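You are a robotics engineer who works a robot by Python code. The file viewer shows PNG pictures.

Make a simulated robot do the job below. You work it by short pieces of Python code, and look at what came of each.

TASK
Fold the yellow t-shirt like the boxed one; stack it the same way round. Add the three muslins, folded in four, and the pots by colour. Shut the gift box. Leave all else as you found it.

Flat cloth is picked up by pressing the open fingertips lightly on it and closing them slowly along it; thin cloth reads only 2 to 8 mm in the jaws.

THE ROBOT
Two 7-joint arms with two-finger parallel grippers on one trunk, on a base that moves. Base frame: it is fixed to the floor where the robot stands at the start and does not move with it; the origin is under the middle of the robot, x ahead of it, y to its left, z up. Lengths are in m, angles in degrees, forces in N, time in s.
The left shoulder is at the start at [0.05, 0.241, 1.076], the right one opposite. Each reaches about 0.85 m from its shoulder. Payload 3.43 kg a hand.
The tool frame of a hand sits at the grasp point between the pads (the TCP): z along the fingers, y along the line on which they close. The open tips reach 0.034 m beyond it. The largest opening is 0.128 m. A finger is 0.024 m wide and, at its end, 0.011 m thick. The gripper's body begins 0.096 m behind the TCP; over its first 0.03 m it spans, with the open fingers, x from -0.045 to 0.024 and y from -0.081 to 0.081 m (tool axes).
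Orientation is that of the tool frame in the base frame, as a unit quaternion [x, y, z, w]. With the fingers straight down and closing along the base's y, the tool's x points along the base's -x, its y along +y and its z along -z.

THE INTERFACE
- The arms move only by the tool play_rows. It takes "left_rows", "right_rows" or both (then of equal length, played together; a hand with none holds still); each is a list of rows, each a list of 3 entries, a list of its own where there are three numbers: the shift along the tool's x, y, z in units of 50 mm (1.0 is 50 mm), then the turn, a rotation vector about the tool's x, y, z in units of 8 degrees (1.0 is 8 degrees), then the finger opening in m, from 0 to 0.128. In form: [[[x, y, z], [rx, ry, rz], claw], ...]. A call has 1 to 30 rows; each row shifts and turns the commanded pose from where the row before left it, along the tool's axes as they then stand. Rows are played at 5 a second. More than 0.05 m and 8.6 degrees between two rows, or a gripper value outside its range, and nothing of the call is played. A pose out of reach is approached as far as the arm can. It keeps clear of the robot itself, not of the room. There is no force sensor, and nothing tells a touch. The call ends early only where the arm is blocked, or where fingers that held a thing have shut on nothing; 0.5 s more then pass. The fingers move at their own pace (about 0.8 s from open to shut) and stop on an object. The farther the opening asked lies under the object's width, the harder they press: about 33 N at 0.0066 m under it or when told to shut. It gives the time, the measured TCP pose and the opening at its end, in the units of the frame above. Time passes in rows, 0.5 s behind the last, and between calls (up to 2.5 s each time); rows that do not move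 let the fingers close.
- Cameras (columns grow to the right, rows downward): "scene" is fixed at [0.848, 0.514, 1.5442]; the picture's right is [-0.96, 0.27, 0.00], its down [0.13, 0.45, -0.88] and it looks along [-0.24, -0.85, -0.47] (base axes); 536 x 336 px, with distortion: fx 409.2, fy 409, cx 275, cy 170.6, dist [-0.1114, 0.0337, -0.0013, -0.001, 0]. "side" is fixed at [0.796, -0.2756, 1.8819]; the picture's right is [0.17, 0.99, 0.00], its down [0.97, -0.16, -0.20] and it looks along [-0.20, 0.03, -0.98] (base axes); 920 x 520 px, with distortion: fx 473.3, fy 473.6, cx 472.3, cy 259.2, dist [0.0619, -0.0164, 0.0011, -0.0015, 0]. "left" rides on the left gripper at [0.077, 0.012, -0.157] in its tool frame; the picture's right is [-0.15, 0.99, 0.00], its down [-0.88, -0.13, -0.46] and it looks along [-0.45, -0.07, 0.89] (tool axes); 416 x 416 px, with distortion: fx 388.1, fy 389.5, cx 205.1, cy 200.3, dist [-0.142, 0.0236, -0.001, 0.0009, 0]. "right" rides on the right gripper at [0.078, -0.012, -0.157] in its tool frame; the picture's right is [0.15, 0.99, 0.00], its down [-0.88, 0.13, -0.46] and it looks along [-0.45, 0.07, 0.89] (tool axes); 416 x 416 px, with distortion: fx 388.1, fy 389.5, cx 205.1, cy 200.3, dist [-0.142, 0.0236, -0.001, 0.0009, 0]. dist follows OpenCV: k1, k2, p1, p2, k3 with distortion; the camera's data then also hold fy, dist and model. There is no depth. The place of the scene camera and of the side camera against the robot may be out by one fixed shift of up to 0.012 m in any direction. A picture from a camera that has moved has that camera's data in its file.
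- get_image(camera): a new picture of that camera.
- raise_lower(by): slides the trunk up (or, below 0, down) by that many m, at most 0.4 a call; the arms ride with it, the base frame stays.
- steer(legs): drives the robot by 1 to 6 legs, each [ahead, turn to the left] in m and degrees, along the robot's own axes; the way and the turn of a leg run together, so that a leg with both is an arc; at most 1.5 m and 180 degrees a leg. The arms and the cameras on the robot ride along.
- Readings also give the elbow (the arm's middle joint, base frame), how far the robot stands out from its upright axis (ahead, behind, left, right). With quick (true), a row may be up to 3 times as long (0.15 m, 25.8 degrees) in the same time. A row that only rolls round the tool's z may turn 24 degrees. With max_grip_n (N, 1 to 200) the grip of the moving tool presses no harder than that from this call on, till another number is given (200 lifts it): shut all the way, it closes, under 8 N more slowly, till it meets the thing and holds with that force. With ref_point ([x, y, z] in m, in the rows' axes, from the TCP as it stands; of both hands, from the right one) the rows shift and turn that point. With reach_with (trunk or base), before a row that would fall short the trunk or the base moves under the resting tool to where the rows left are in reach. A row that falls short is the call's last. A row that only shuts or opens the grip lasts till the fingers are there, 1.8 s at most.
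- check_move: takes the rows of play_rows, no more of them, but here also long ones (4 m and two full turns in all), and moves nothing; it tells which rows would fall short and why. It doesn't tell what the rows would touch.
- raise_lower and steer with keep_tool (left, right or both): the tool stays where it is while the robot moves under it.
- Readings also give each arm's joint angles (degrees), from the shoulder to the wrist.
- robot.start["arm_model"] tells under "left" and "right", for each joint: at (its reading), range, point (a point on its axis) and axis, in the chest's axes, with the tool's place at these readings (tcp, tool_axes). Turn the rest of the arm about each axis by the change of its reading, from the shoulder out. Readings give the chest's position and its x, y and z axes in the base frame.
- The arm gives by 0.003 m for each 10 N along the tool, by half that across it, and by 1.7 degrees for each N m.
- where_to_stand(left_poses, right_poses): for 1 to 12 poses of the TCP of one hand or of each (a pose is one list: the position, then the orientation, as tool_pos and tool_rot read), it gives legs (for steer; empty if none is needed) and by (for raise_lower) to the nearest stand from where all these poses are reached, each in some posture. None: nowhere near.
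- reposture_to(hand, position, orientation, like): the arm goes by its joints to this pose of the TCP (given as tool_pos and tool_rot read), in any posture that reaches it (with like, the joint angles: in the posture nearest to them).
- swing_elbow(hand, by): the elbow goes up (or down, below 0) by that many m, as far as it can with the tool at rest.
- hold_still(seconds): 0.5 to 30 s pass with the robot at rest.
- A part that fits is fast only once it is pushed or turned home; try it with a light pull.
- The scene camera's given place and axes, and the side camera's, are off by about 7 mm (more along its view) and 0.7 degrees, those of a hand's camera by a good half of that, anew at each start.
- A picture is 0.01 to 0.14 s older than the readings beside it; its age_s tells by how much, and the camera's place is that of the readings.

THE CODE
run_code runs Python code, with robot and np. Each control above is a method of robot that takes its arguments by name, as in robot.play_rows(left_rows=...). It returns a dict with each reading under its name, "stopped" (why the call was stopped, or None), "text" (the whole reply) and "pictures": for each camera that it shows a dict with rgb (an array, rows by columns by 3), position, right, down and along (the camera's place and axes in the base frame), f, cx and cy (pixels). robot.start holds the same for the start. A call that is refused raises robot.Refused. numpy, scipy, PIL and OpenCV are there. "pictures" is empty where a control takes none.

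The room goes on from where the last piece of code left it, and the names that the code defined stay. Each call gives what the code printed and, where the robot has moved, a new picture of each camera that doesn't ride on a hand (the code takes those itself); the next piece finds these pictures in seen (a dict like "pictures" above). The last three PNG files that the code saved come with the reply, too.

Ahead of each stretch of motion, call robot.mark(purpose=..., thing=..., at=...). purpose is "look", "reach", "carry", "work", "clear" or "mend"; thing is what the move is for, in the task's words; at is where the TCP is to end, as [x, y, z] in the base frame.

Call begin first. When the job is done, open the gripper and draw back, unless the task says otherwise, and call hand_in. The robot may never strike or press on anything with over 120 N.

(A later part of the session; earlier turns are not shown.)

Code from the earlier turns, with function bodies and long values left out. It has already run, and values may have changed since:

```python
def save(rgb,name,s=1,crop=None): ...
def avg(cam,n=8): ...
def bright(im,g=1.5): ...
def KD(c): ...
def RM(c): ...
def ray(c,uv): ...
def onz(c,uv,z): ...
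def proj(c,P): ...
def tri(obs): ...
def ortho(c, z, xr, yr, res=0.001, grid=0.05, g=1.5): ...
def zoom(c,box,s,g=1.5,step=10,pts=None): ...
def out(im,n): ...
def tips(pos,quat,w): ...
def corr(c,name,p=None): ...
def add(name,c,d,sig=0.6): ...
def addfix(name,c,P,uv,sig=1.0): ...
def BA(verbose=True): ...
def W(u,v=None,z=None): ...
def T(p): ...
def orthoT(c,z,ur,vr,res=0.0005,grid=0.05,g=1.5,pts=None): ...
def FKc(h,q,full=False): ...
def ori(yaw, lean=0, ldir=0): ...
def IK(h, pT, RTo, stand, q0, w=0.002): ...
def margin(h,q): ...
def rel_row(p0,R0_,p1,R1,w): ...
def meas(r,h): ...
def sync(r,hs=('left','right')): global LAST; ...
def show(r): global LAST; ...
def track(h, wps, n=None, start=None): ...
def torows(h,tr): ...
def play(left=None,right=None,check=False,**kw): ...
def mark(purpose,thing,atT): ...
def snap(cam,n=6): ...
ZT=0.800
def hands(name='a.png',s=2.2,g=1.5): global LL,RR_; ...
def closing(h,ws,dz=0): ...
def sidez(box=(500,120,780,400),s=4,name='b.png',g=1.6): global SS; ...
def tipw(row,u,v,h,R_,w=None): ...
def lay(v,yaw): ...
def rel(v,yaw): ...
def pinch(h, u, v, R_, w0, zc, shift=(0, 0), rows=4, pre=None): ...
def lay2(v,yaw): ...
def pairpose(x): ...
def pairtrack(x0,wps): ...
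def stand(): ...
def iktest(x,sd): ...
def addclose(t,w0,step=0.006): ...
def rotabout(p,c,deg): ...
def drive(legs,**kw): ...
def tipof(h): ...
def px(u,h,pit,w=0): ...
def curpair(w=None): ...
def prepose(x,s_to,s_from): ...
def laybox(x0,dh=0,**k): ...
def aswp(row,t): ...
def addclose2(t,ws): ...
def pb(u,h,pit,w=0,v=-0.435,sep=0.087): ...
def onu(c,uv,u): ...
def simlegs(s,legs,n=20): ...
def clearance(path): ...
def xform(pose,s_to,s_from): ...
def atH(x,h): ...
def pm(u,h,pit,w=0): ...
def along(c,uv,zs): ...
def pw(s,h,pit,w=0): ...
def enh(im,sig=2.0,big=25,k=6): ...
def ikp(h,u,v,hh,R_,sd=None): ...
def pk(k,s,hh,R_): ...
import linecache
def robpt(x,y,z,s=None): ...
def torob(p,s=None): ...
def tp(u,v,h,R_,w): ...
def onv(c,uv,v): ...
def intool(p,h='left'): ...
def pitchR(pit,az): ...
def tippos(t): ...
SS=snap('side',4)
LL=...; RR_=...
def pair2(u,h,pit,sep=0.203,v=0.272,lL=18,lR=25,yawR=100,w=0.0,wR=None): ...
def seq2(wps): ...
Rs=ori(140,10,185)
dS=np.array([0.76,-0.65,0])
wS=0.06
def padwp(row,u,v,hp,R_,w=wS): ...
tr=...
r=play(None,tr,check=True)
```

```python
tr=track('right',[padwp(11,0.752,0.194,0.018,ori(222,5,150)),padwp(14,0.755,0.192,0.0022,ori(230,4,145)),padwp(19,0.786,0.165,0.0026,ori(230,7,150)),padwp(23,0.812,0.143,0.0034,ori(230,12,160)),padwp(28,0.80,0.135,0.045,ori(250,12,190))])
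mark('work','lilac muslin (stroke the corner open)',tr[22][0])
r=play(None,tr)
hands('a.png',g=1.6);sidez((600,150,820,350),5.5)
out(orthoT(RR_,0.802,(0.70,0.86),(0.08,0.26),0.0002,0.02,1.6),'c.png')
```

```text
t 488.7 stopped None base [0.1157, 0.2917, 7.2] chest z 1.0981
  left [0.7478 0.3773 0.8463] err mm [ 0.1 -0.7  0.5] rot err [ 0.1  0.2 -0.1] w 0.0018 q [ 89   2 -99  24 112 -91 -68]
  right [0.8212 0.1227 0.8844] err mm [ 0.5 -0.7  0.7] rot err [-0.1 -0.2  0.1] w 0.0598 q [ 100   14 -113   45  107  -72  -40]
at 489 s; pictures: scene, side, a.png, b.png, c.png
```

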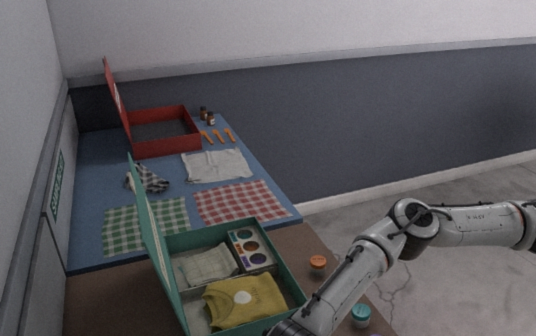

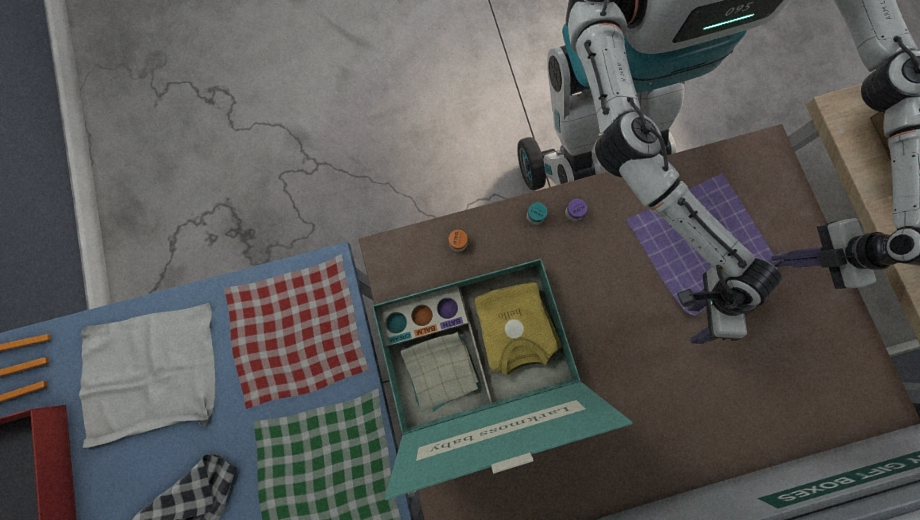

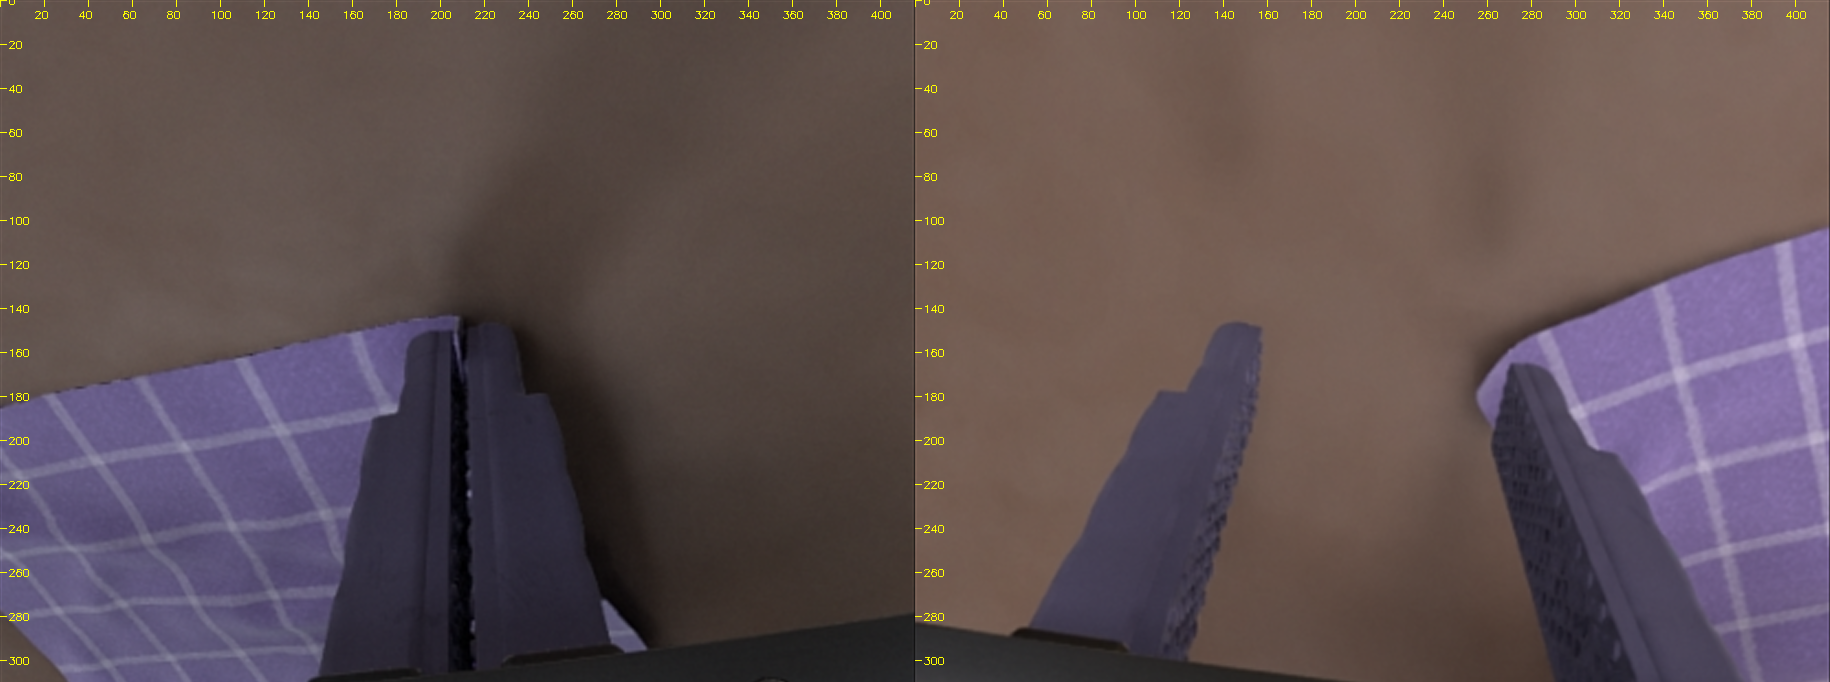

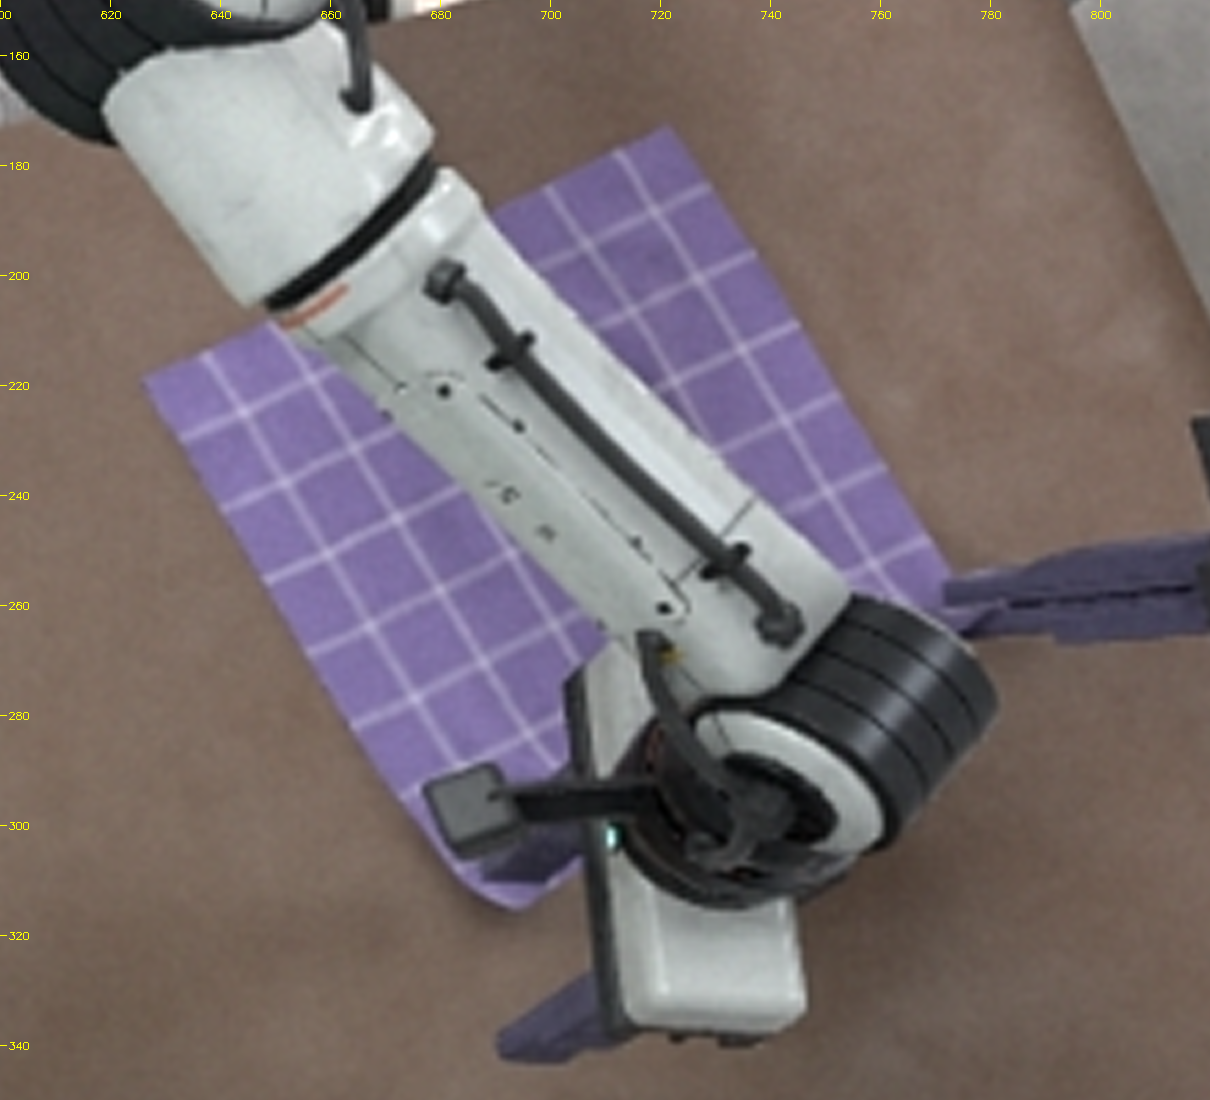

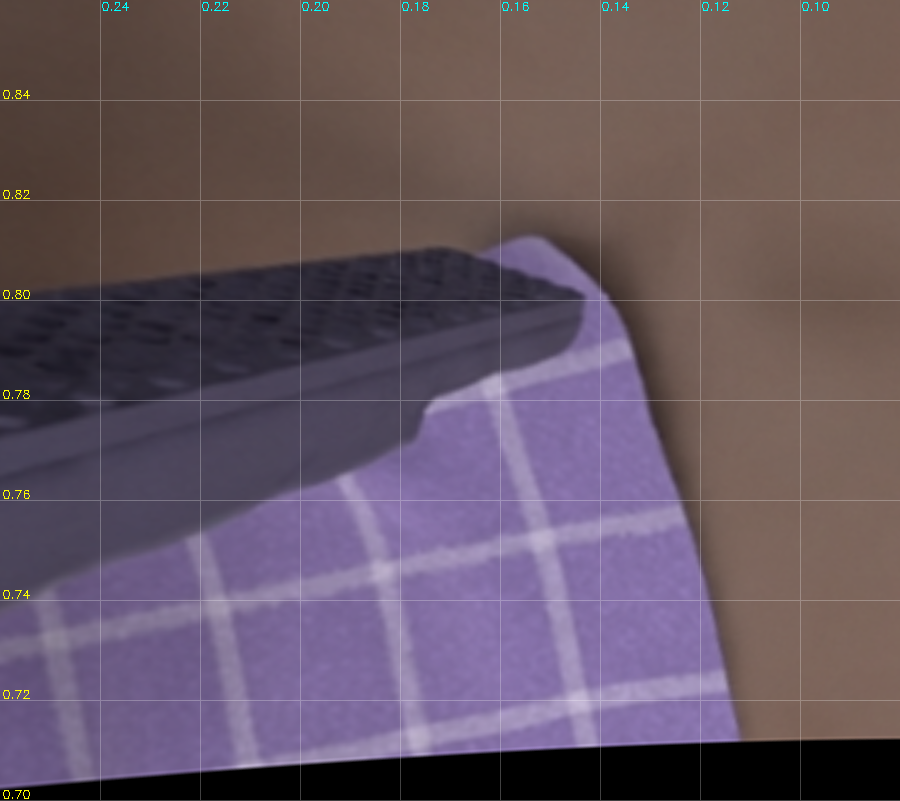

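```python
nr=T(onz(SS,(626,218.8),0.802));nl=T(onz(SS,(721.5,172.5),0.802));print(nr,nl,np.linalg.norm(nr-nl))
out(orthoT(SS,0.802,(0.46,0.86),(0.04,0.44),0.0004,0.02,1.6),'a.png')
import re
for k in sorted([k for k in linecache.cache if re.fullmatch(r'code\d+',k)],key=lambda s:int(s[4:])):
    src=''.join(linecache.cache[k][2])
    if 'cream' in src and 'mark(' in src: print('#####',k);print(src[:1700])
```

```text
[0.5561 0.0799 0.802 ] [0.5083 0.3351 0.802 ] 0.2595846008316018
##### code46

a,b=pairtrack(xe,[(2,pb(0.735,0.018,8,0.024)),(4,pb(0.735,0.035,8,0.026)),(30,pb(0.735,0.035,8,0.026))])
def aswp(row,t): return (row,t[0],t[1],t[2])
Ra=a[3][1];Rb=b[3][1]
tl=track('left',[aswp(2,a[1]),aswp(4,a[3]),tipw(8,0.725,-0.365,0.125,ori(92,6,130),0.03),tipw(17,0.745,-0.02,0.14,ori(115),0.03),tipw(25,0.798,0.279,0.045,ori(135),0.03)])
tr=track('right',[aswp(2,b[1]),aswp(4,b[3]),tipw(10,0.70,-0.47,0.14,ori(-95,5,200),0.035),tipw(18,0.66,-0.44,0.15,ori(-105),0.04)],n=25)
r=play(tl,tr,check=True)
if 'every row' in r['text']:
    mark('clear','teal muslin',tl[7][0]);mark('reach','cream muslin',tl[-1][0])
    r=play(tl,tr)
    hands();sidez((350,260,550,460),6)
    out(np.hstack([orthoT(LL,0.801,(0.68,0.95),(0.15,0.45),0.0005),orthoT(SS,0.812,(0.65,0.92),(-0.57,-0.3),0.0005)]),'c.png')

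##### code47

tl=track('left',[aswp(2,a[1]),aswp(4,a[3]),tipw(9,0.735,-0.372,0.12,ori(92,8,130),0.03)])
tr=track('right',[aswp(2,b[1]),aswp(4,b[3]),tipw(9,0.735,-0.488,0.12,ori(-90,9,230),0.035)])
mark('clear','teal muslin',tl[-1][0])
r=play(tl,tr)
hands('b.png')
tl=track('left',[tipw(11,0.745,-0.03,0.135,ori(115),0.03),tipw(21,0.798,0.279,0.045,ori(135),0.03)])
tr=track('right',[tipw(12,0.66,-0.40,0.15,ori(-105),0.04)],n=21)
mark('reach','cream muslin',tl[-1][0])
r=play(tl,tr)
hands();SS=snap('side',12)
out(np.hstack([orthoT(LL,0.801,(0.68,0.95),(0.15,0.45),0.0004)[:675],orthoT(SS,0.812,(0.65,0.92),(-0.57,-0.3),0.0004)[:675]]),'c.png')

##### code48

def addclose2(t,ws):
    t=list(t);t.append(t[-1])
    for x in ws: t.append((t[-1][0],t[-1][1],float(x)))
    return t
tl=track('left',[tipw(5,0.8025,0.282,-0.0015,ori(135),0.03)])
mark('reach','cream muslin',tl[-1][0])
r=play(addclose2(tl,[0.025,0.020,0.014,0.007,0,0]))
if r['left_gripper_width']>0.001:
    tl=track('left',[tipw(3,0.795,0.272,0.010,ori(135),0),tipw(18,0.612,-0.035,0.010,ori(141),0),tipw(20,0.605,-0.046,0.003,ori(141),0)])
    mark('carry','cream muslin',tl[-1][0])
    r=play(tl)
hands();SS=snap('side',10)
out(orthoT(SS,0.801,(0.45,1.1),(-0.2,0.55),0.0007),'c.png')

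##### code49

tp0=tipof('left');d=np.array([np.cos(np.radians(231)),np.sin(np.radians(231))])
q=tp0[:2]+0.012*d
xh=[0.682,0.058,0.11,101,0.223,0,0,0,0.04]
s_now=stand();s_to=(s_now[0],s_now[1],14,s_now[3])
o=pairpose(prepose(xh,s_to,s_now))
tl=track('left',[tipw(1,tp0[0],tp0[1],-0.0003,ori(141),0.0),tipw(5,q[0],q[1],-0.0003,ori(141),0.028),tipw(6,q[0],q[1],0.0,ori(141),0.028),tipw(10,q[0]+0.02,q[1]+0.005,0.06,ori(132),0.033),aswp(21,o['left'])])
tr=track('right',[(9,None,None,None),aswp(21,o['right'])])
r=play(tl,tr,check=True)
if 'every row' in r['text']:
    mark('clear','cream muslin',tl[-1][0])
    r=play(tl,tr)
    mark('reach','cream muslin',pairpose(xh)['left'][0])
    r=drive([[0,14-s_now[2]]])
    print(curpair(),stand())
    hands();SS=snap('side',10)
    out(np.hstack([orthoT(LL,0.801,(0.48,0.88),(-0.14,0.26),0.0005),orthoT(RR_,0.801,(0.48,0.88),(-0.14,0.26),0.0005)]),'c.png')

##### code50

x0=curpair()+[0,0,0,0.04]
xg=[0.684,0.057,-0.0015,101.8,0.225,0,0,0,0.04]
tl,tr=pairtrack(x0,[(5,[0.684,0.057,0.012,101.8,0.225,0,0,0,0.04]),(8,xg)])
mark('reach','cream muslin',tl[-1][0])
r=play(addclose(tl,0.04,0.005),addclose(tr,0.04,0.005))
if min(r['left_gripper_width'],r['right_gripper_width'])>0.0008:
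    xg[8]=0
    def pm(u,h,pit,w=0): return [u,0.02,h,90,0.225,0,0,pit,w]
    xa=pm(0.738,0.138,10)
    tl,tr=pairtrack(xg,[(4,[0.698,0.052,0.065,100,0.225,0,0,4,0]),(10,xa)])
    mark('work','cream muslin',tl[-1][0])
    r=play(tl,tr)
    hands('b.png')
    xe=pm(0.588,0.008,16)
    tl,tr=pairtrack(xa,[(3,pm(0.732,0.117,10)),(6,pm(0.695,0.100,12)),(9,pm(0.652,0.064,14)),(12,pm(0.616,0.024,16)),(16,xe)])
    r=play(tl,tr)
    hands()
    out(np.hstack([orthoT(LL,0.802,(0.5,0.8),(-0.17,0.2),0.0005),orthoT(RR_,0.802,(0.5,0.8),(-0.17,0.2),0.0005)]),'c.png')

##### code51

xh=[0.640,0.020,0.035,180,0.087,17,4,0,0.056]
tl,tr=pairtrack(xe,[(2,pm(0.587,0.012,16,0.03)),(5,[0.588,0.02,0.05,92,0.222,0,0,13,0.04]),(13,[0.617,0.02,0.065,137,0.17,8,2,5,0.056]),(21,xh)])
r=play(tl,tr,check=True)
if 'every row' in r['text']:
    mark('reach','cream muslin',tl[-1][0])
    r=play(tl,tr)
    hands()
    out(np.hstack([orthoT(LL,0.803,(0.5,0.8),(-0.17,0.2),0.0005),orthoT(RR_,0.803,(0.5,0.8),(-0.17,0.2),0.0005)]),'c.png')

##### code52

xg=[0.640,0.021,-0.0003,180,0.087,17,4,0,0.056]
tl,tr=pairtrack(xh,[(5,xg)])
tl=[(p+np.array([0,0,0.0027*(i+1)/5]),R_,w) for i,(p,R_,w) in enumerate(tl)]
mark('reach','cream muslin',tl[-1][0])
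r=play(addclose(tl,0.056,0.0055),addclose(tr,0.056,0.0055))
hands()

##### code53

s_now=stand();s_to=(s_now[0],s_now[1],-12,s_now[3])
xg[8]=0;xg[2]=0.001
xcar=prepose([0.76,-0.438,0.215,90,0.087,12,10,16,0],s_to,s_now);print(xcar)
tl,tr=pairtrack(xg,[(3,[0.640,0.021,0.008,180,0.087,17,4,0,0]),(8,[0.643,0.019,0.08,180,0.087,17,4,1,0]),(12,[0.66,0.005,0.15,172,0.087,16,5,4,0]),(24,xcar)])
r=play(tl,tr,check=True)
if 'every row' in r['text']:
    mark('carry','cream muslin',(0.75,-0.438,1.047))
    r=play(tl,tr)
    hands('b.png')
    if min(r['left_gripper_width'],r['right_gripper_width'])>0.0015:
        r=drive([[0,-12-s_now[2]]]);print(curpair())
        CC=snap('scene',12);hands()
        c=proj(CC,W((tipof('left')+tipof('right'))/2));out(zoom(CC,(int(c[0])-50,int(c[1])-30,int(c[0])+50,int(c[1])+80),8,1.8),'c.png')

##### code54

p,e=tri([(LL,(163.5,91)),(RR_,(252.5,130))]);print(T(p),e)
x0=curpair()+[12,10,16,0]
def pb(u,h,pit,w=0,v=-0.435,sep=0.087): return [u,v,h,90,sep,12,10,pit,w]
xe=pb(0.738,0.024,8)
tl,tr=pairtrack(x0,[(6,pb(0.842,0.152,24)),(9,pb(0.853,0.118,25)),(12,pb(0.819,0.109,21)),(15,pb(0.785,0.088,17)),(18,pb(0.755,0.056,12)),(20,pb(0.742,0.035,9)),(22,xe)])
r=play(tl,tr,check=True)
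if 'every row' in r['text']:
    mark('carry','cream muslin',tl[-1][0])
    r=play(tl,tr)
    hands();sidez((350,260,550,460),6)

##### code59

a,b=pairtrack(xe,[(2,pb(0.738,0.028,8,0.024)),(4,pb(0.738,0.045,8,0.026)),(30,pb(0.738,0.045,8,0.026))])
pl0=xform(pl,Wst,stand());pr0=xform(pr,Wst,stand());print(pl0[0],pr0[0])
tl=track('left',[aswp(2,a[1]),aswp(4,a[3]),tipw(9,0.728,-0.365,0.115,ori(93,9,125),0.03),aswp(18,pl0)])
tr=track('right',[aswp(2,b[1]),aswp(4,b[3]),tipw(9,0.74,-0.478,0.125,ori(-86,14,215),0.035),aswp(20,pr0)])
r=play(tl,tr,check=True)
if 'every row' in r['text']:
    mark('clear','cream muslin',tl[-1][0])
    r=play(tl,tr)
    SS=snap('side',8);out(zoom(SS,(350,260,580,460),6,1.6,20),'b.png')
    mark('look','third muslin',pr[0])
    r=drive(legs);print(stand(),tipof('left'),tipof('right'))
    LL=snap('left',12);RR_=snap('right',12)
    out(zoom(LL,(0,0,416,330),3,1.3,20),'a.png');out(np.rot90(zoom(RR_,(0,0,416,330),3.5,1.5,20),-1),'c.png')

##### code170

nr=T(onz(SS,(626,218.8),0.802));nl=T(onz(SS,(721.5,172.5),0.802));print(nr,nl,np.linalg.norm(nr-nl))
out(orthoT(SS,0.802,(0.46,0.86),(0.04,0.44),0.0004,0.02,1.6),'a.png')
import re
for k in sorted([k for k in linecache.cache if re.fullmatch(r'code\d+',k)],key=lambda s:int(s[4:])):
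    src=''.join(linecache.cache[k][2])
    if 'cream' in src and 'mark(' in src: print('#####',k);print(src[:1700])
at 489 s; pictures: a.png
```

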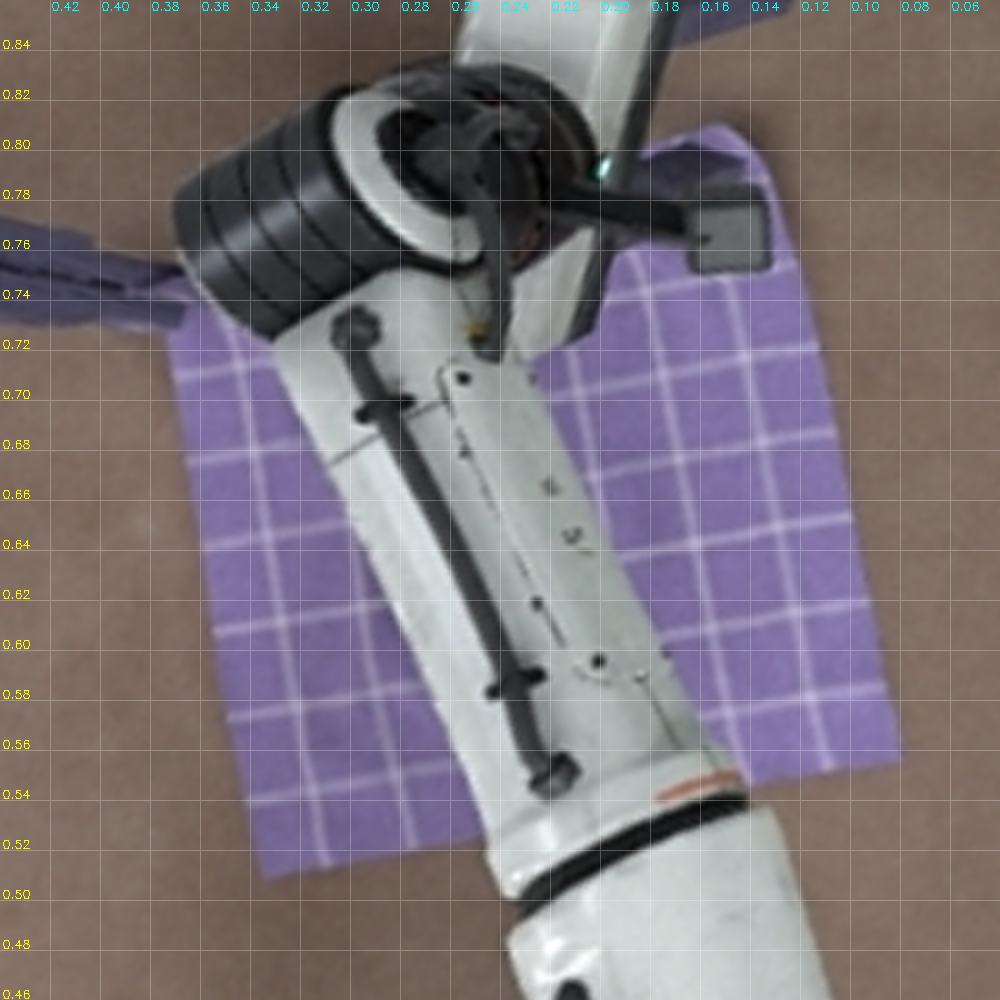

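```python
xh=[0.662,0.232,0.085,100.6,0.214,0,0,0,0.04];o=pairpose(xh)
pL=tipof('left')-[0,0,ZT]
tl=track('left',[tipw(2,pL[0]+0.006,pL[1],0.010,pitchR(-8,180)*ori(91,11,90),0.022),tipw(6,0.775,0.378,0.0052,pitchR(0,180)*ori(94,7,90),0.024),tipw(10,0.765,0.374,0.055,ori(97,5,130),0.034),aswp(17,o['left'])])
tr=track('right',[(5,None,None,None),aswp(17,o['right'])])
r=play(tl,tr,check=True)
if 'every row' in r['text']:
    mark('reach','lilac muslin',tl[-1][0])
    r=play(tl,tr)
    hands();SS=snap('side',8)
    out(np.hstack([orthoT(LL,0.801,(0.47,0.85),(0.04,0.42),0.00045,0.02),orthoT(RR_,0.801,(0.47,0.85),(0.04,0.42),0.00045,0.02)]),'c.png')
```

```text
left rows 17 max step 0.52 max turn 0.32
right rows 17 max step 0.36 max turn 0.51
every row is in reach
t 492.5 stopped None base [0.1157, 0.2917, 7.2] chest z 1.0987
  left [0.6421 0.3362 0.9196] err mm [-0.2 -1.   0.6] rot err [-0.1 -0.2  0. ] w 0.0388 q [ 107   16 -104   81  107  -84  -18]
  right [0.6811 0.1258 0.9188] err mm [-0.6 -1.  -0.2] rot err [-0.1 -0.1  0.2] w 0.0416 q [ 111   27 -113   80  110  -81  -52]
at 492 s; pictures: scene, side, a.png, c.png
```

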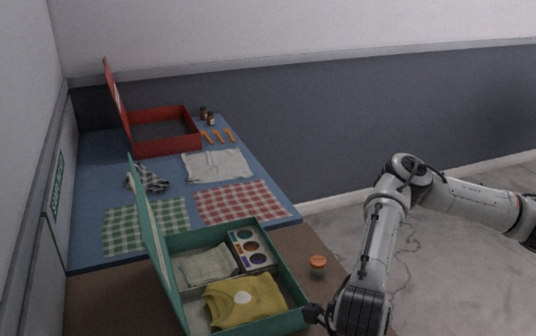

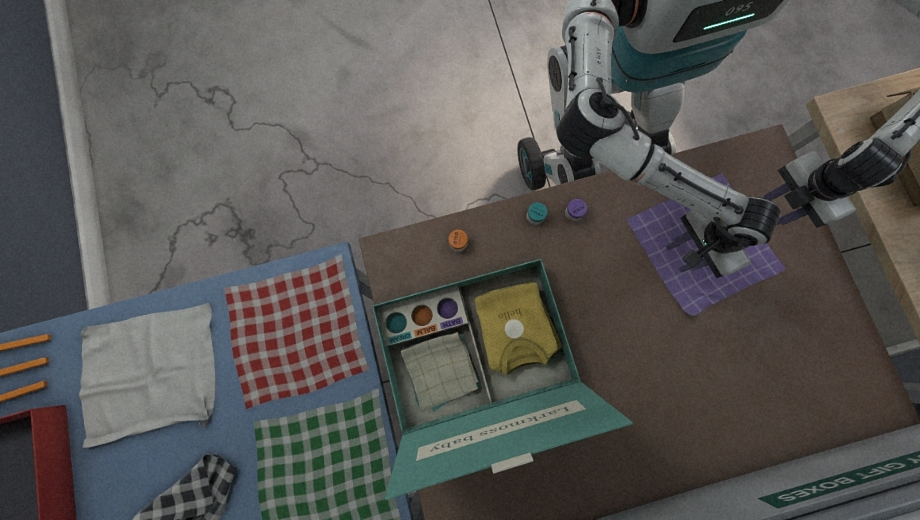

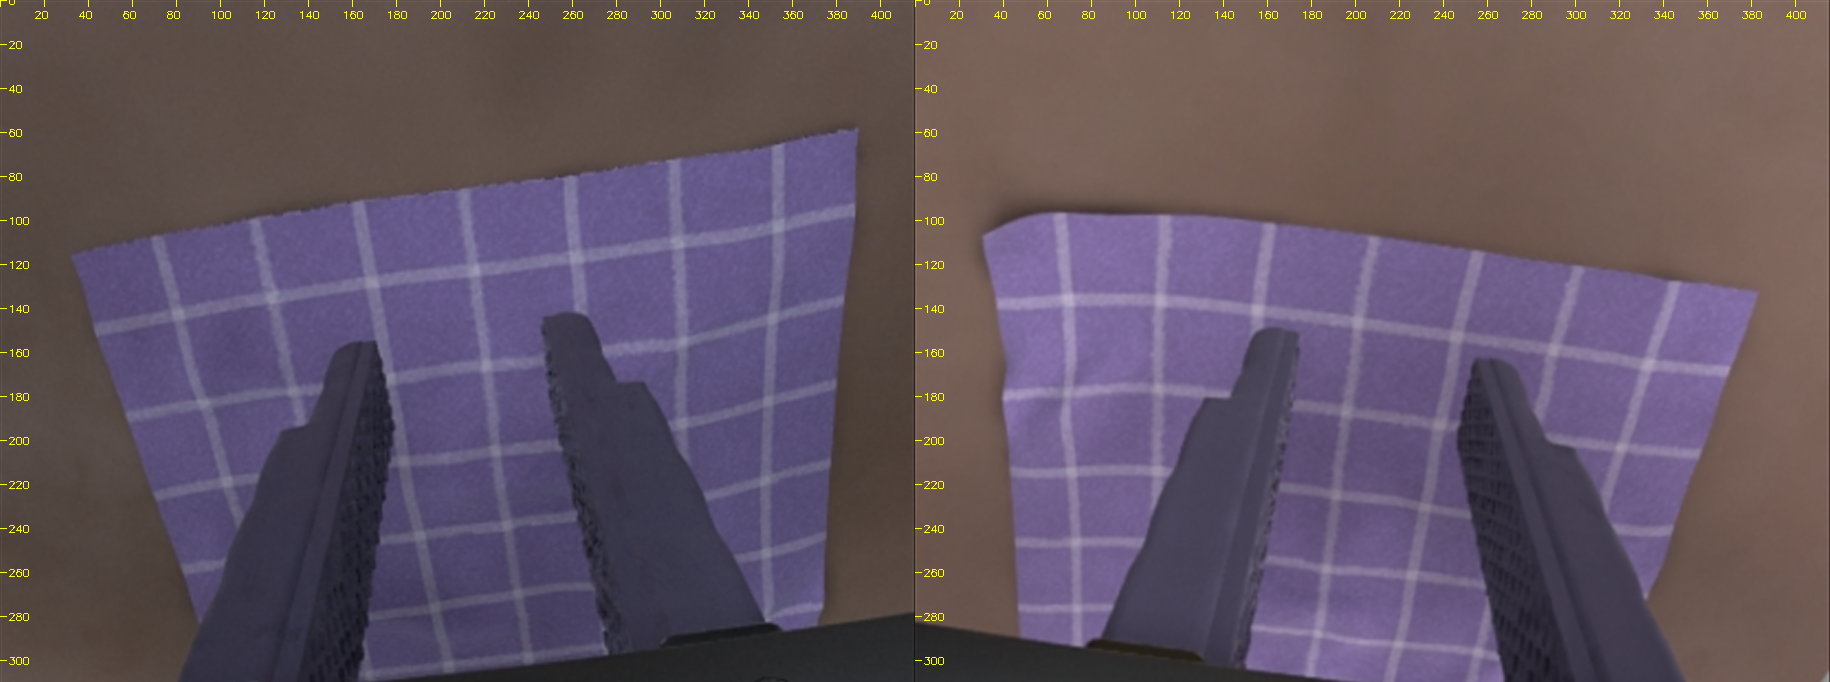

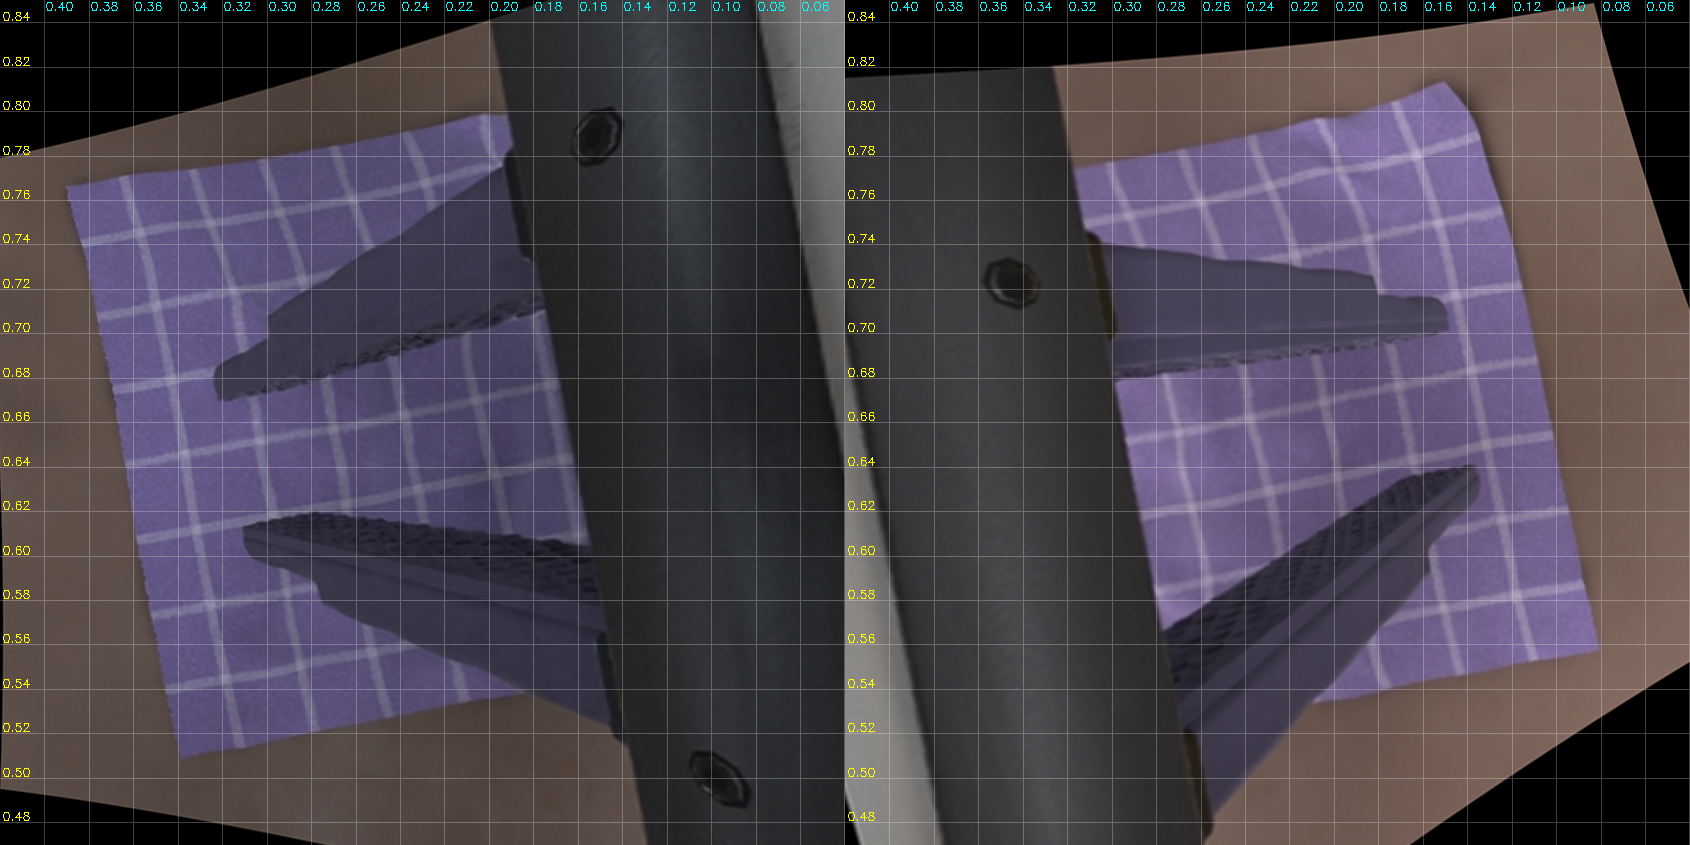

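```python
x0=curpair()+[0,0,0,0.04]
xg=[0.663,0.236,-0.0015,101,0.214,0,0,0,0.04]
tl,tr=pairtrack(x0,[(4,[0.663,0.236,0.012,101,0.214,0,0,0,0.04]),(7,xg)])
mark('reach','lilac muslin',tl[-1][0])
r=play(addclose(tl,0.04,0.005),addclose(tr,0.04,0.005))
def pm(u,h,pit,w=0): return [u,0.27,h,90,0.214,0,0,pit,w]
if min(r['left_gripper_width'],r['right_gripper_width'])>0.0008:
    xg[8]=0
    xa=pm(0.765,0.138,17)
    tl,tr=pairtrack(xg,[(4,[0.685,0.244,0.065,99,0.214,0,0,5,0]),(11,xa)])
    mark('work','lilac muslin (first fold)',tl[-1][0])
    r=play(tl,tr)
    LL=snap('left',2);RR_=snap('right',2)
    out(np.hstack([zoom(LL,(0,0,416,310),2.2,1.5,20),zoom(RR_,(0,0,416,310),2.2,1.5,20)]),'a.png');sidez((640,160,860,340),5)
```

```text
t 502.8 stopped None base [0.1157, 0.2917, 7.2] chest z 1.0976
  left [0.6427 0.3396 0.8351] err mm [ 0.1 -1.5  2.6] rot err [ 0.2 -0.1  0. ] w 0.0021 q [ 100   16 -109   82  102  -76  -16]
  right [0.6842 0.1305 0.8347] err mm [ 0.8 -0.5  2.2] rot err [ 0.  -0.3 -0.1] w 0.0021 q [ 103   26 -116   80  106  -73  -51]
t 505.5 stopped None base [0.1157, 0.2916, 7.2] chest z 1.0986
  left [0.7552 0.3759 0.9711] err mm [ 0.2 -1.1  0.6] rot err [-0.1  0.2  0.1] w 0.0021 q [ 110   16 -105   69   98  -78  -39]
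  right [0.7557 0.1613 0.9707] err mm [ 0.7 -1.7  0.2] rot err [ 0.2 -0.3  0.2] w 0.0021 q [ 114   21 -112   74  102  -73  -39]
at 506 s; pictures: scene, side, a.png, b.png
```

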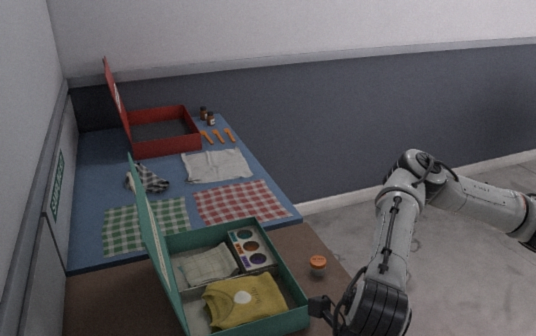

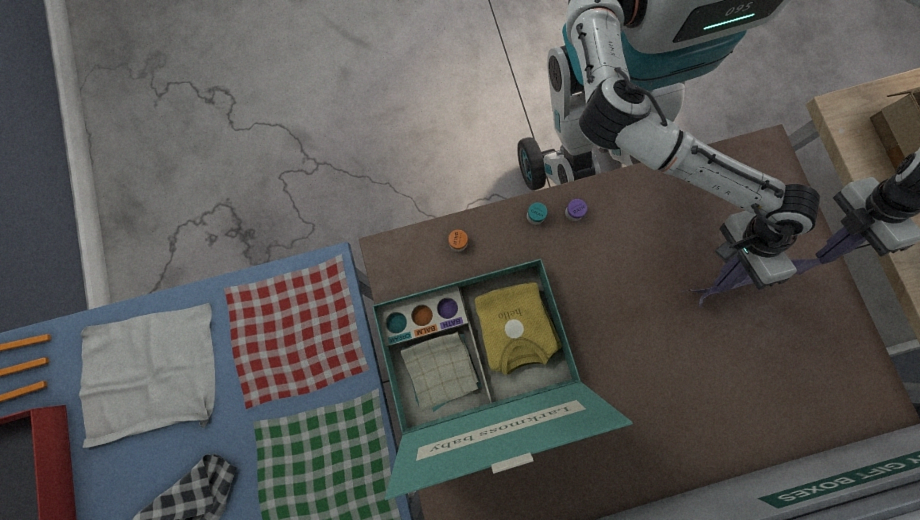

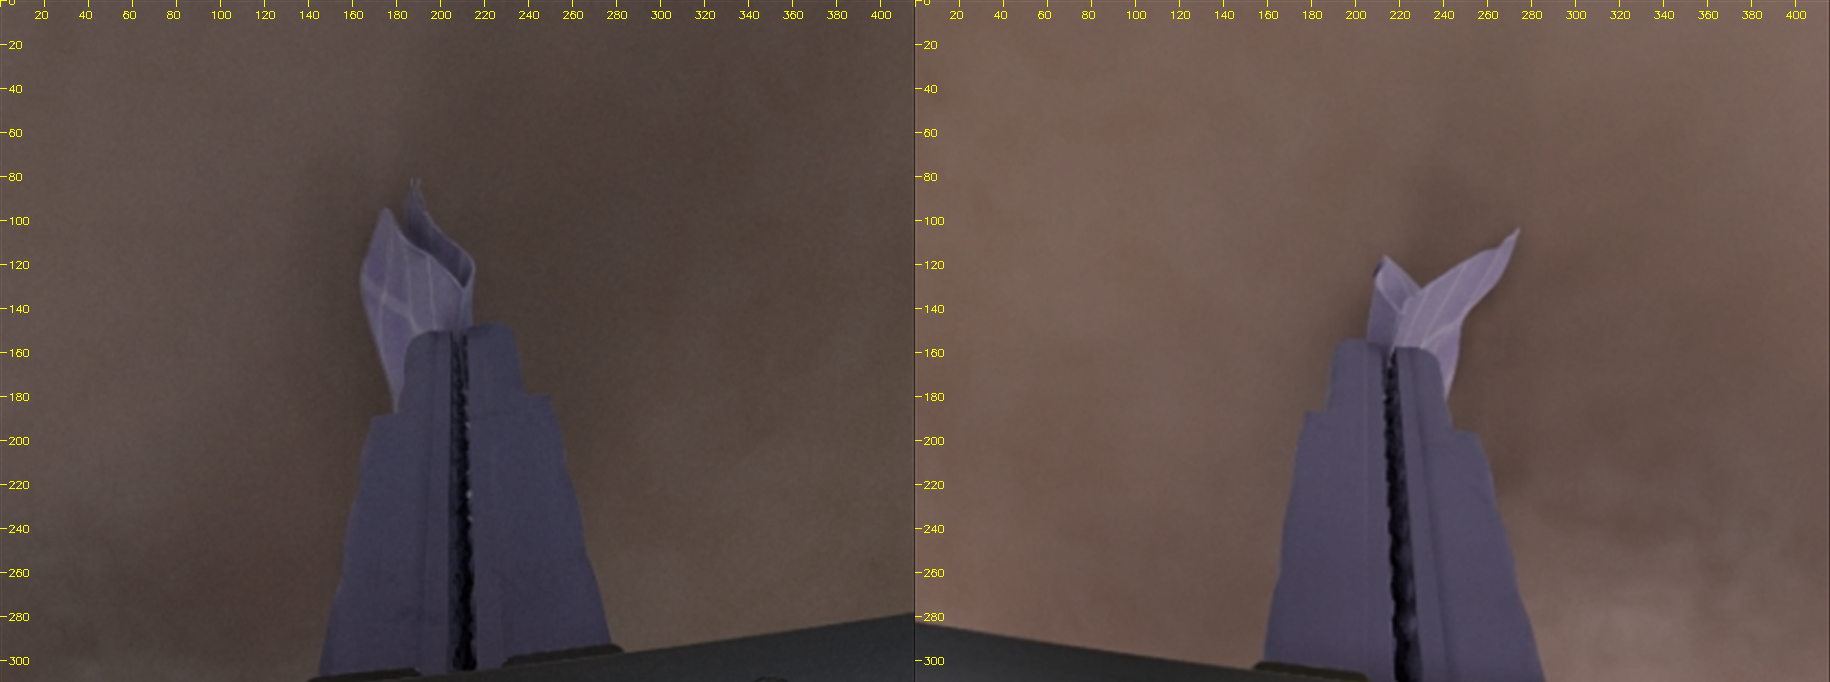

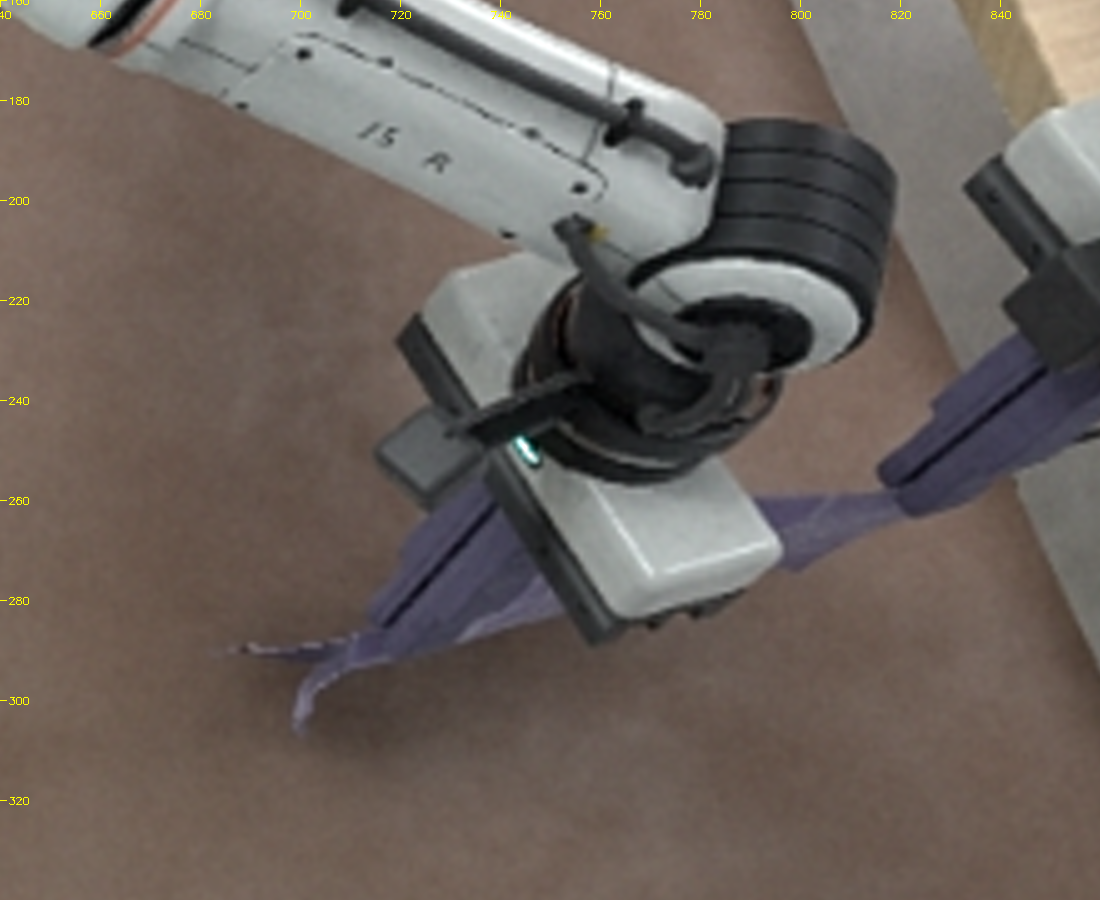

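```python
ua=0.765
xe=pm(ua-0.200,0.008,16)
tl,tr=pairtrack(xa,[(3,pm(ua-0.006,0.120,17)),(8,pm(ua-0.075,0.101,17)),(12,pm(ua-0.131,0.071,17)),(15,pm(ua-0.170,0.033,16)),(19,xe)])
r=play(tl,tr,check=True)
if 'every row' in r['text']:
    mark('work','lilac muslin (first fold)',tl[-1][0])
    r=play(tl,tr)
    hands()
    out(np.hstack([orthoT(LL,0.802,(0.5,0.8),(0.10,0.44),0.0004,0.02),orthoT(RR_,0.802,(0.5,0.8),(0.10,0.44),0.0004,0.02)]),'c.png');sidez((620,150,820,320),5)
```

```text
left rows 19 max step 0.39 max turn 0.06
right rows 19 max step 0.39 max turn 0.06
every row is in reach
t 510.4 stopped None base [0.1157, 0.2917, 7.2] chest z 1.0988
  left [0.5556 0.3764 0.8411] err mm [-0.  -0.6  0.4] rot err [-0.2  0.1  0.1] w 0.0021 q [ 107   29 -114  122   78  -69    4]
  right [0.5555 0.1614 0.8404] err mm [-0.2 -1.6 -0.3] rot err [ 0.3 -0.2  0.3] w 0.0021 q [ 115   31 -123  125   79  -62    5]
at 510 s; pictures: scene, side, a.png, c.png, b.png
```

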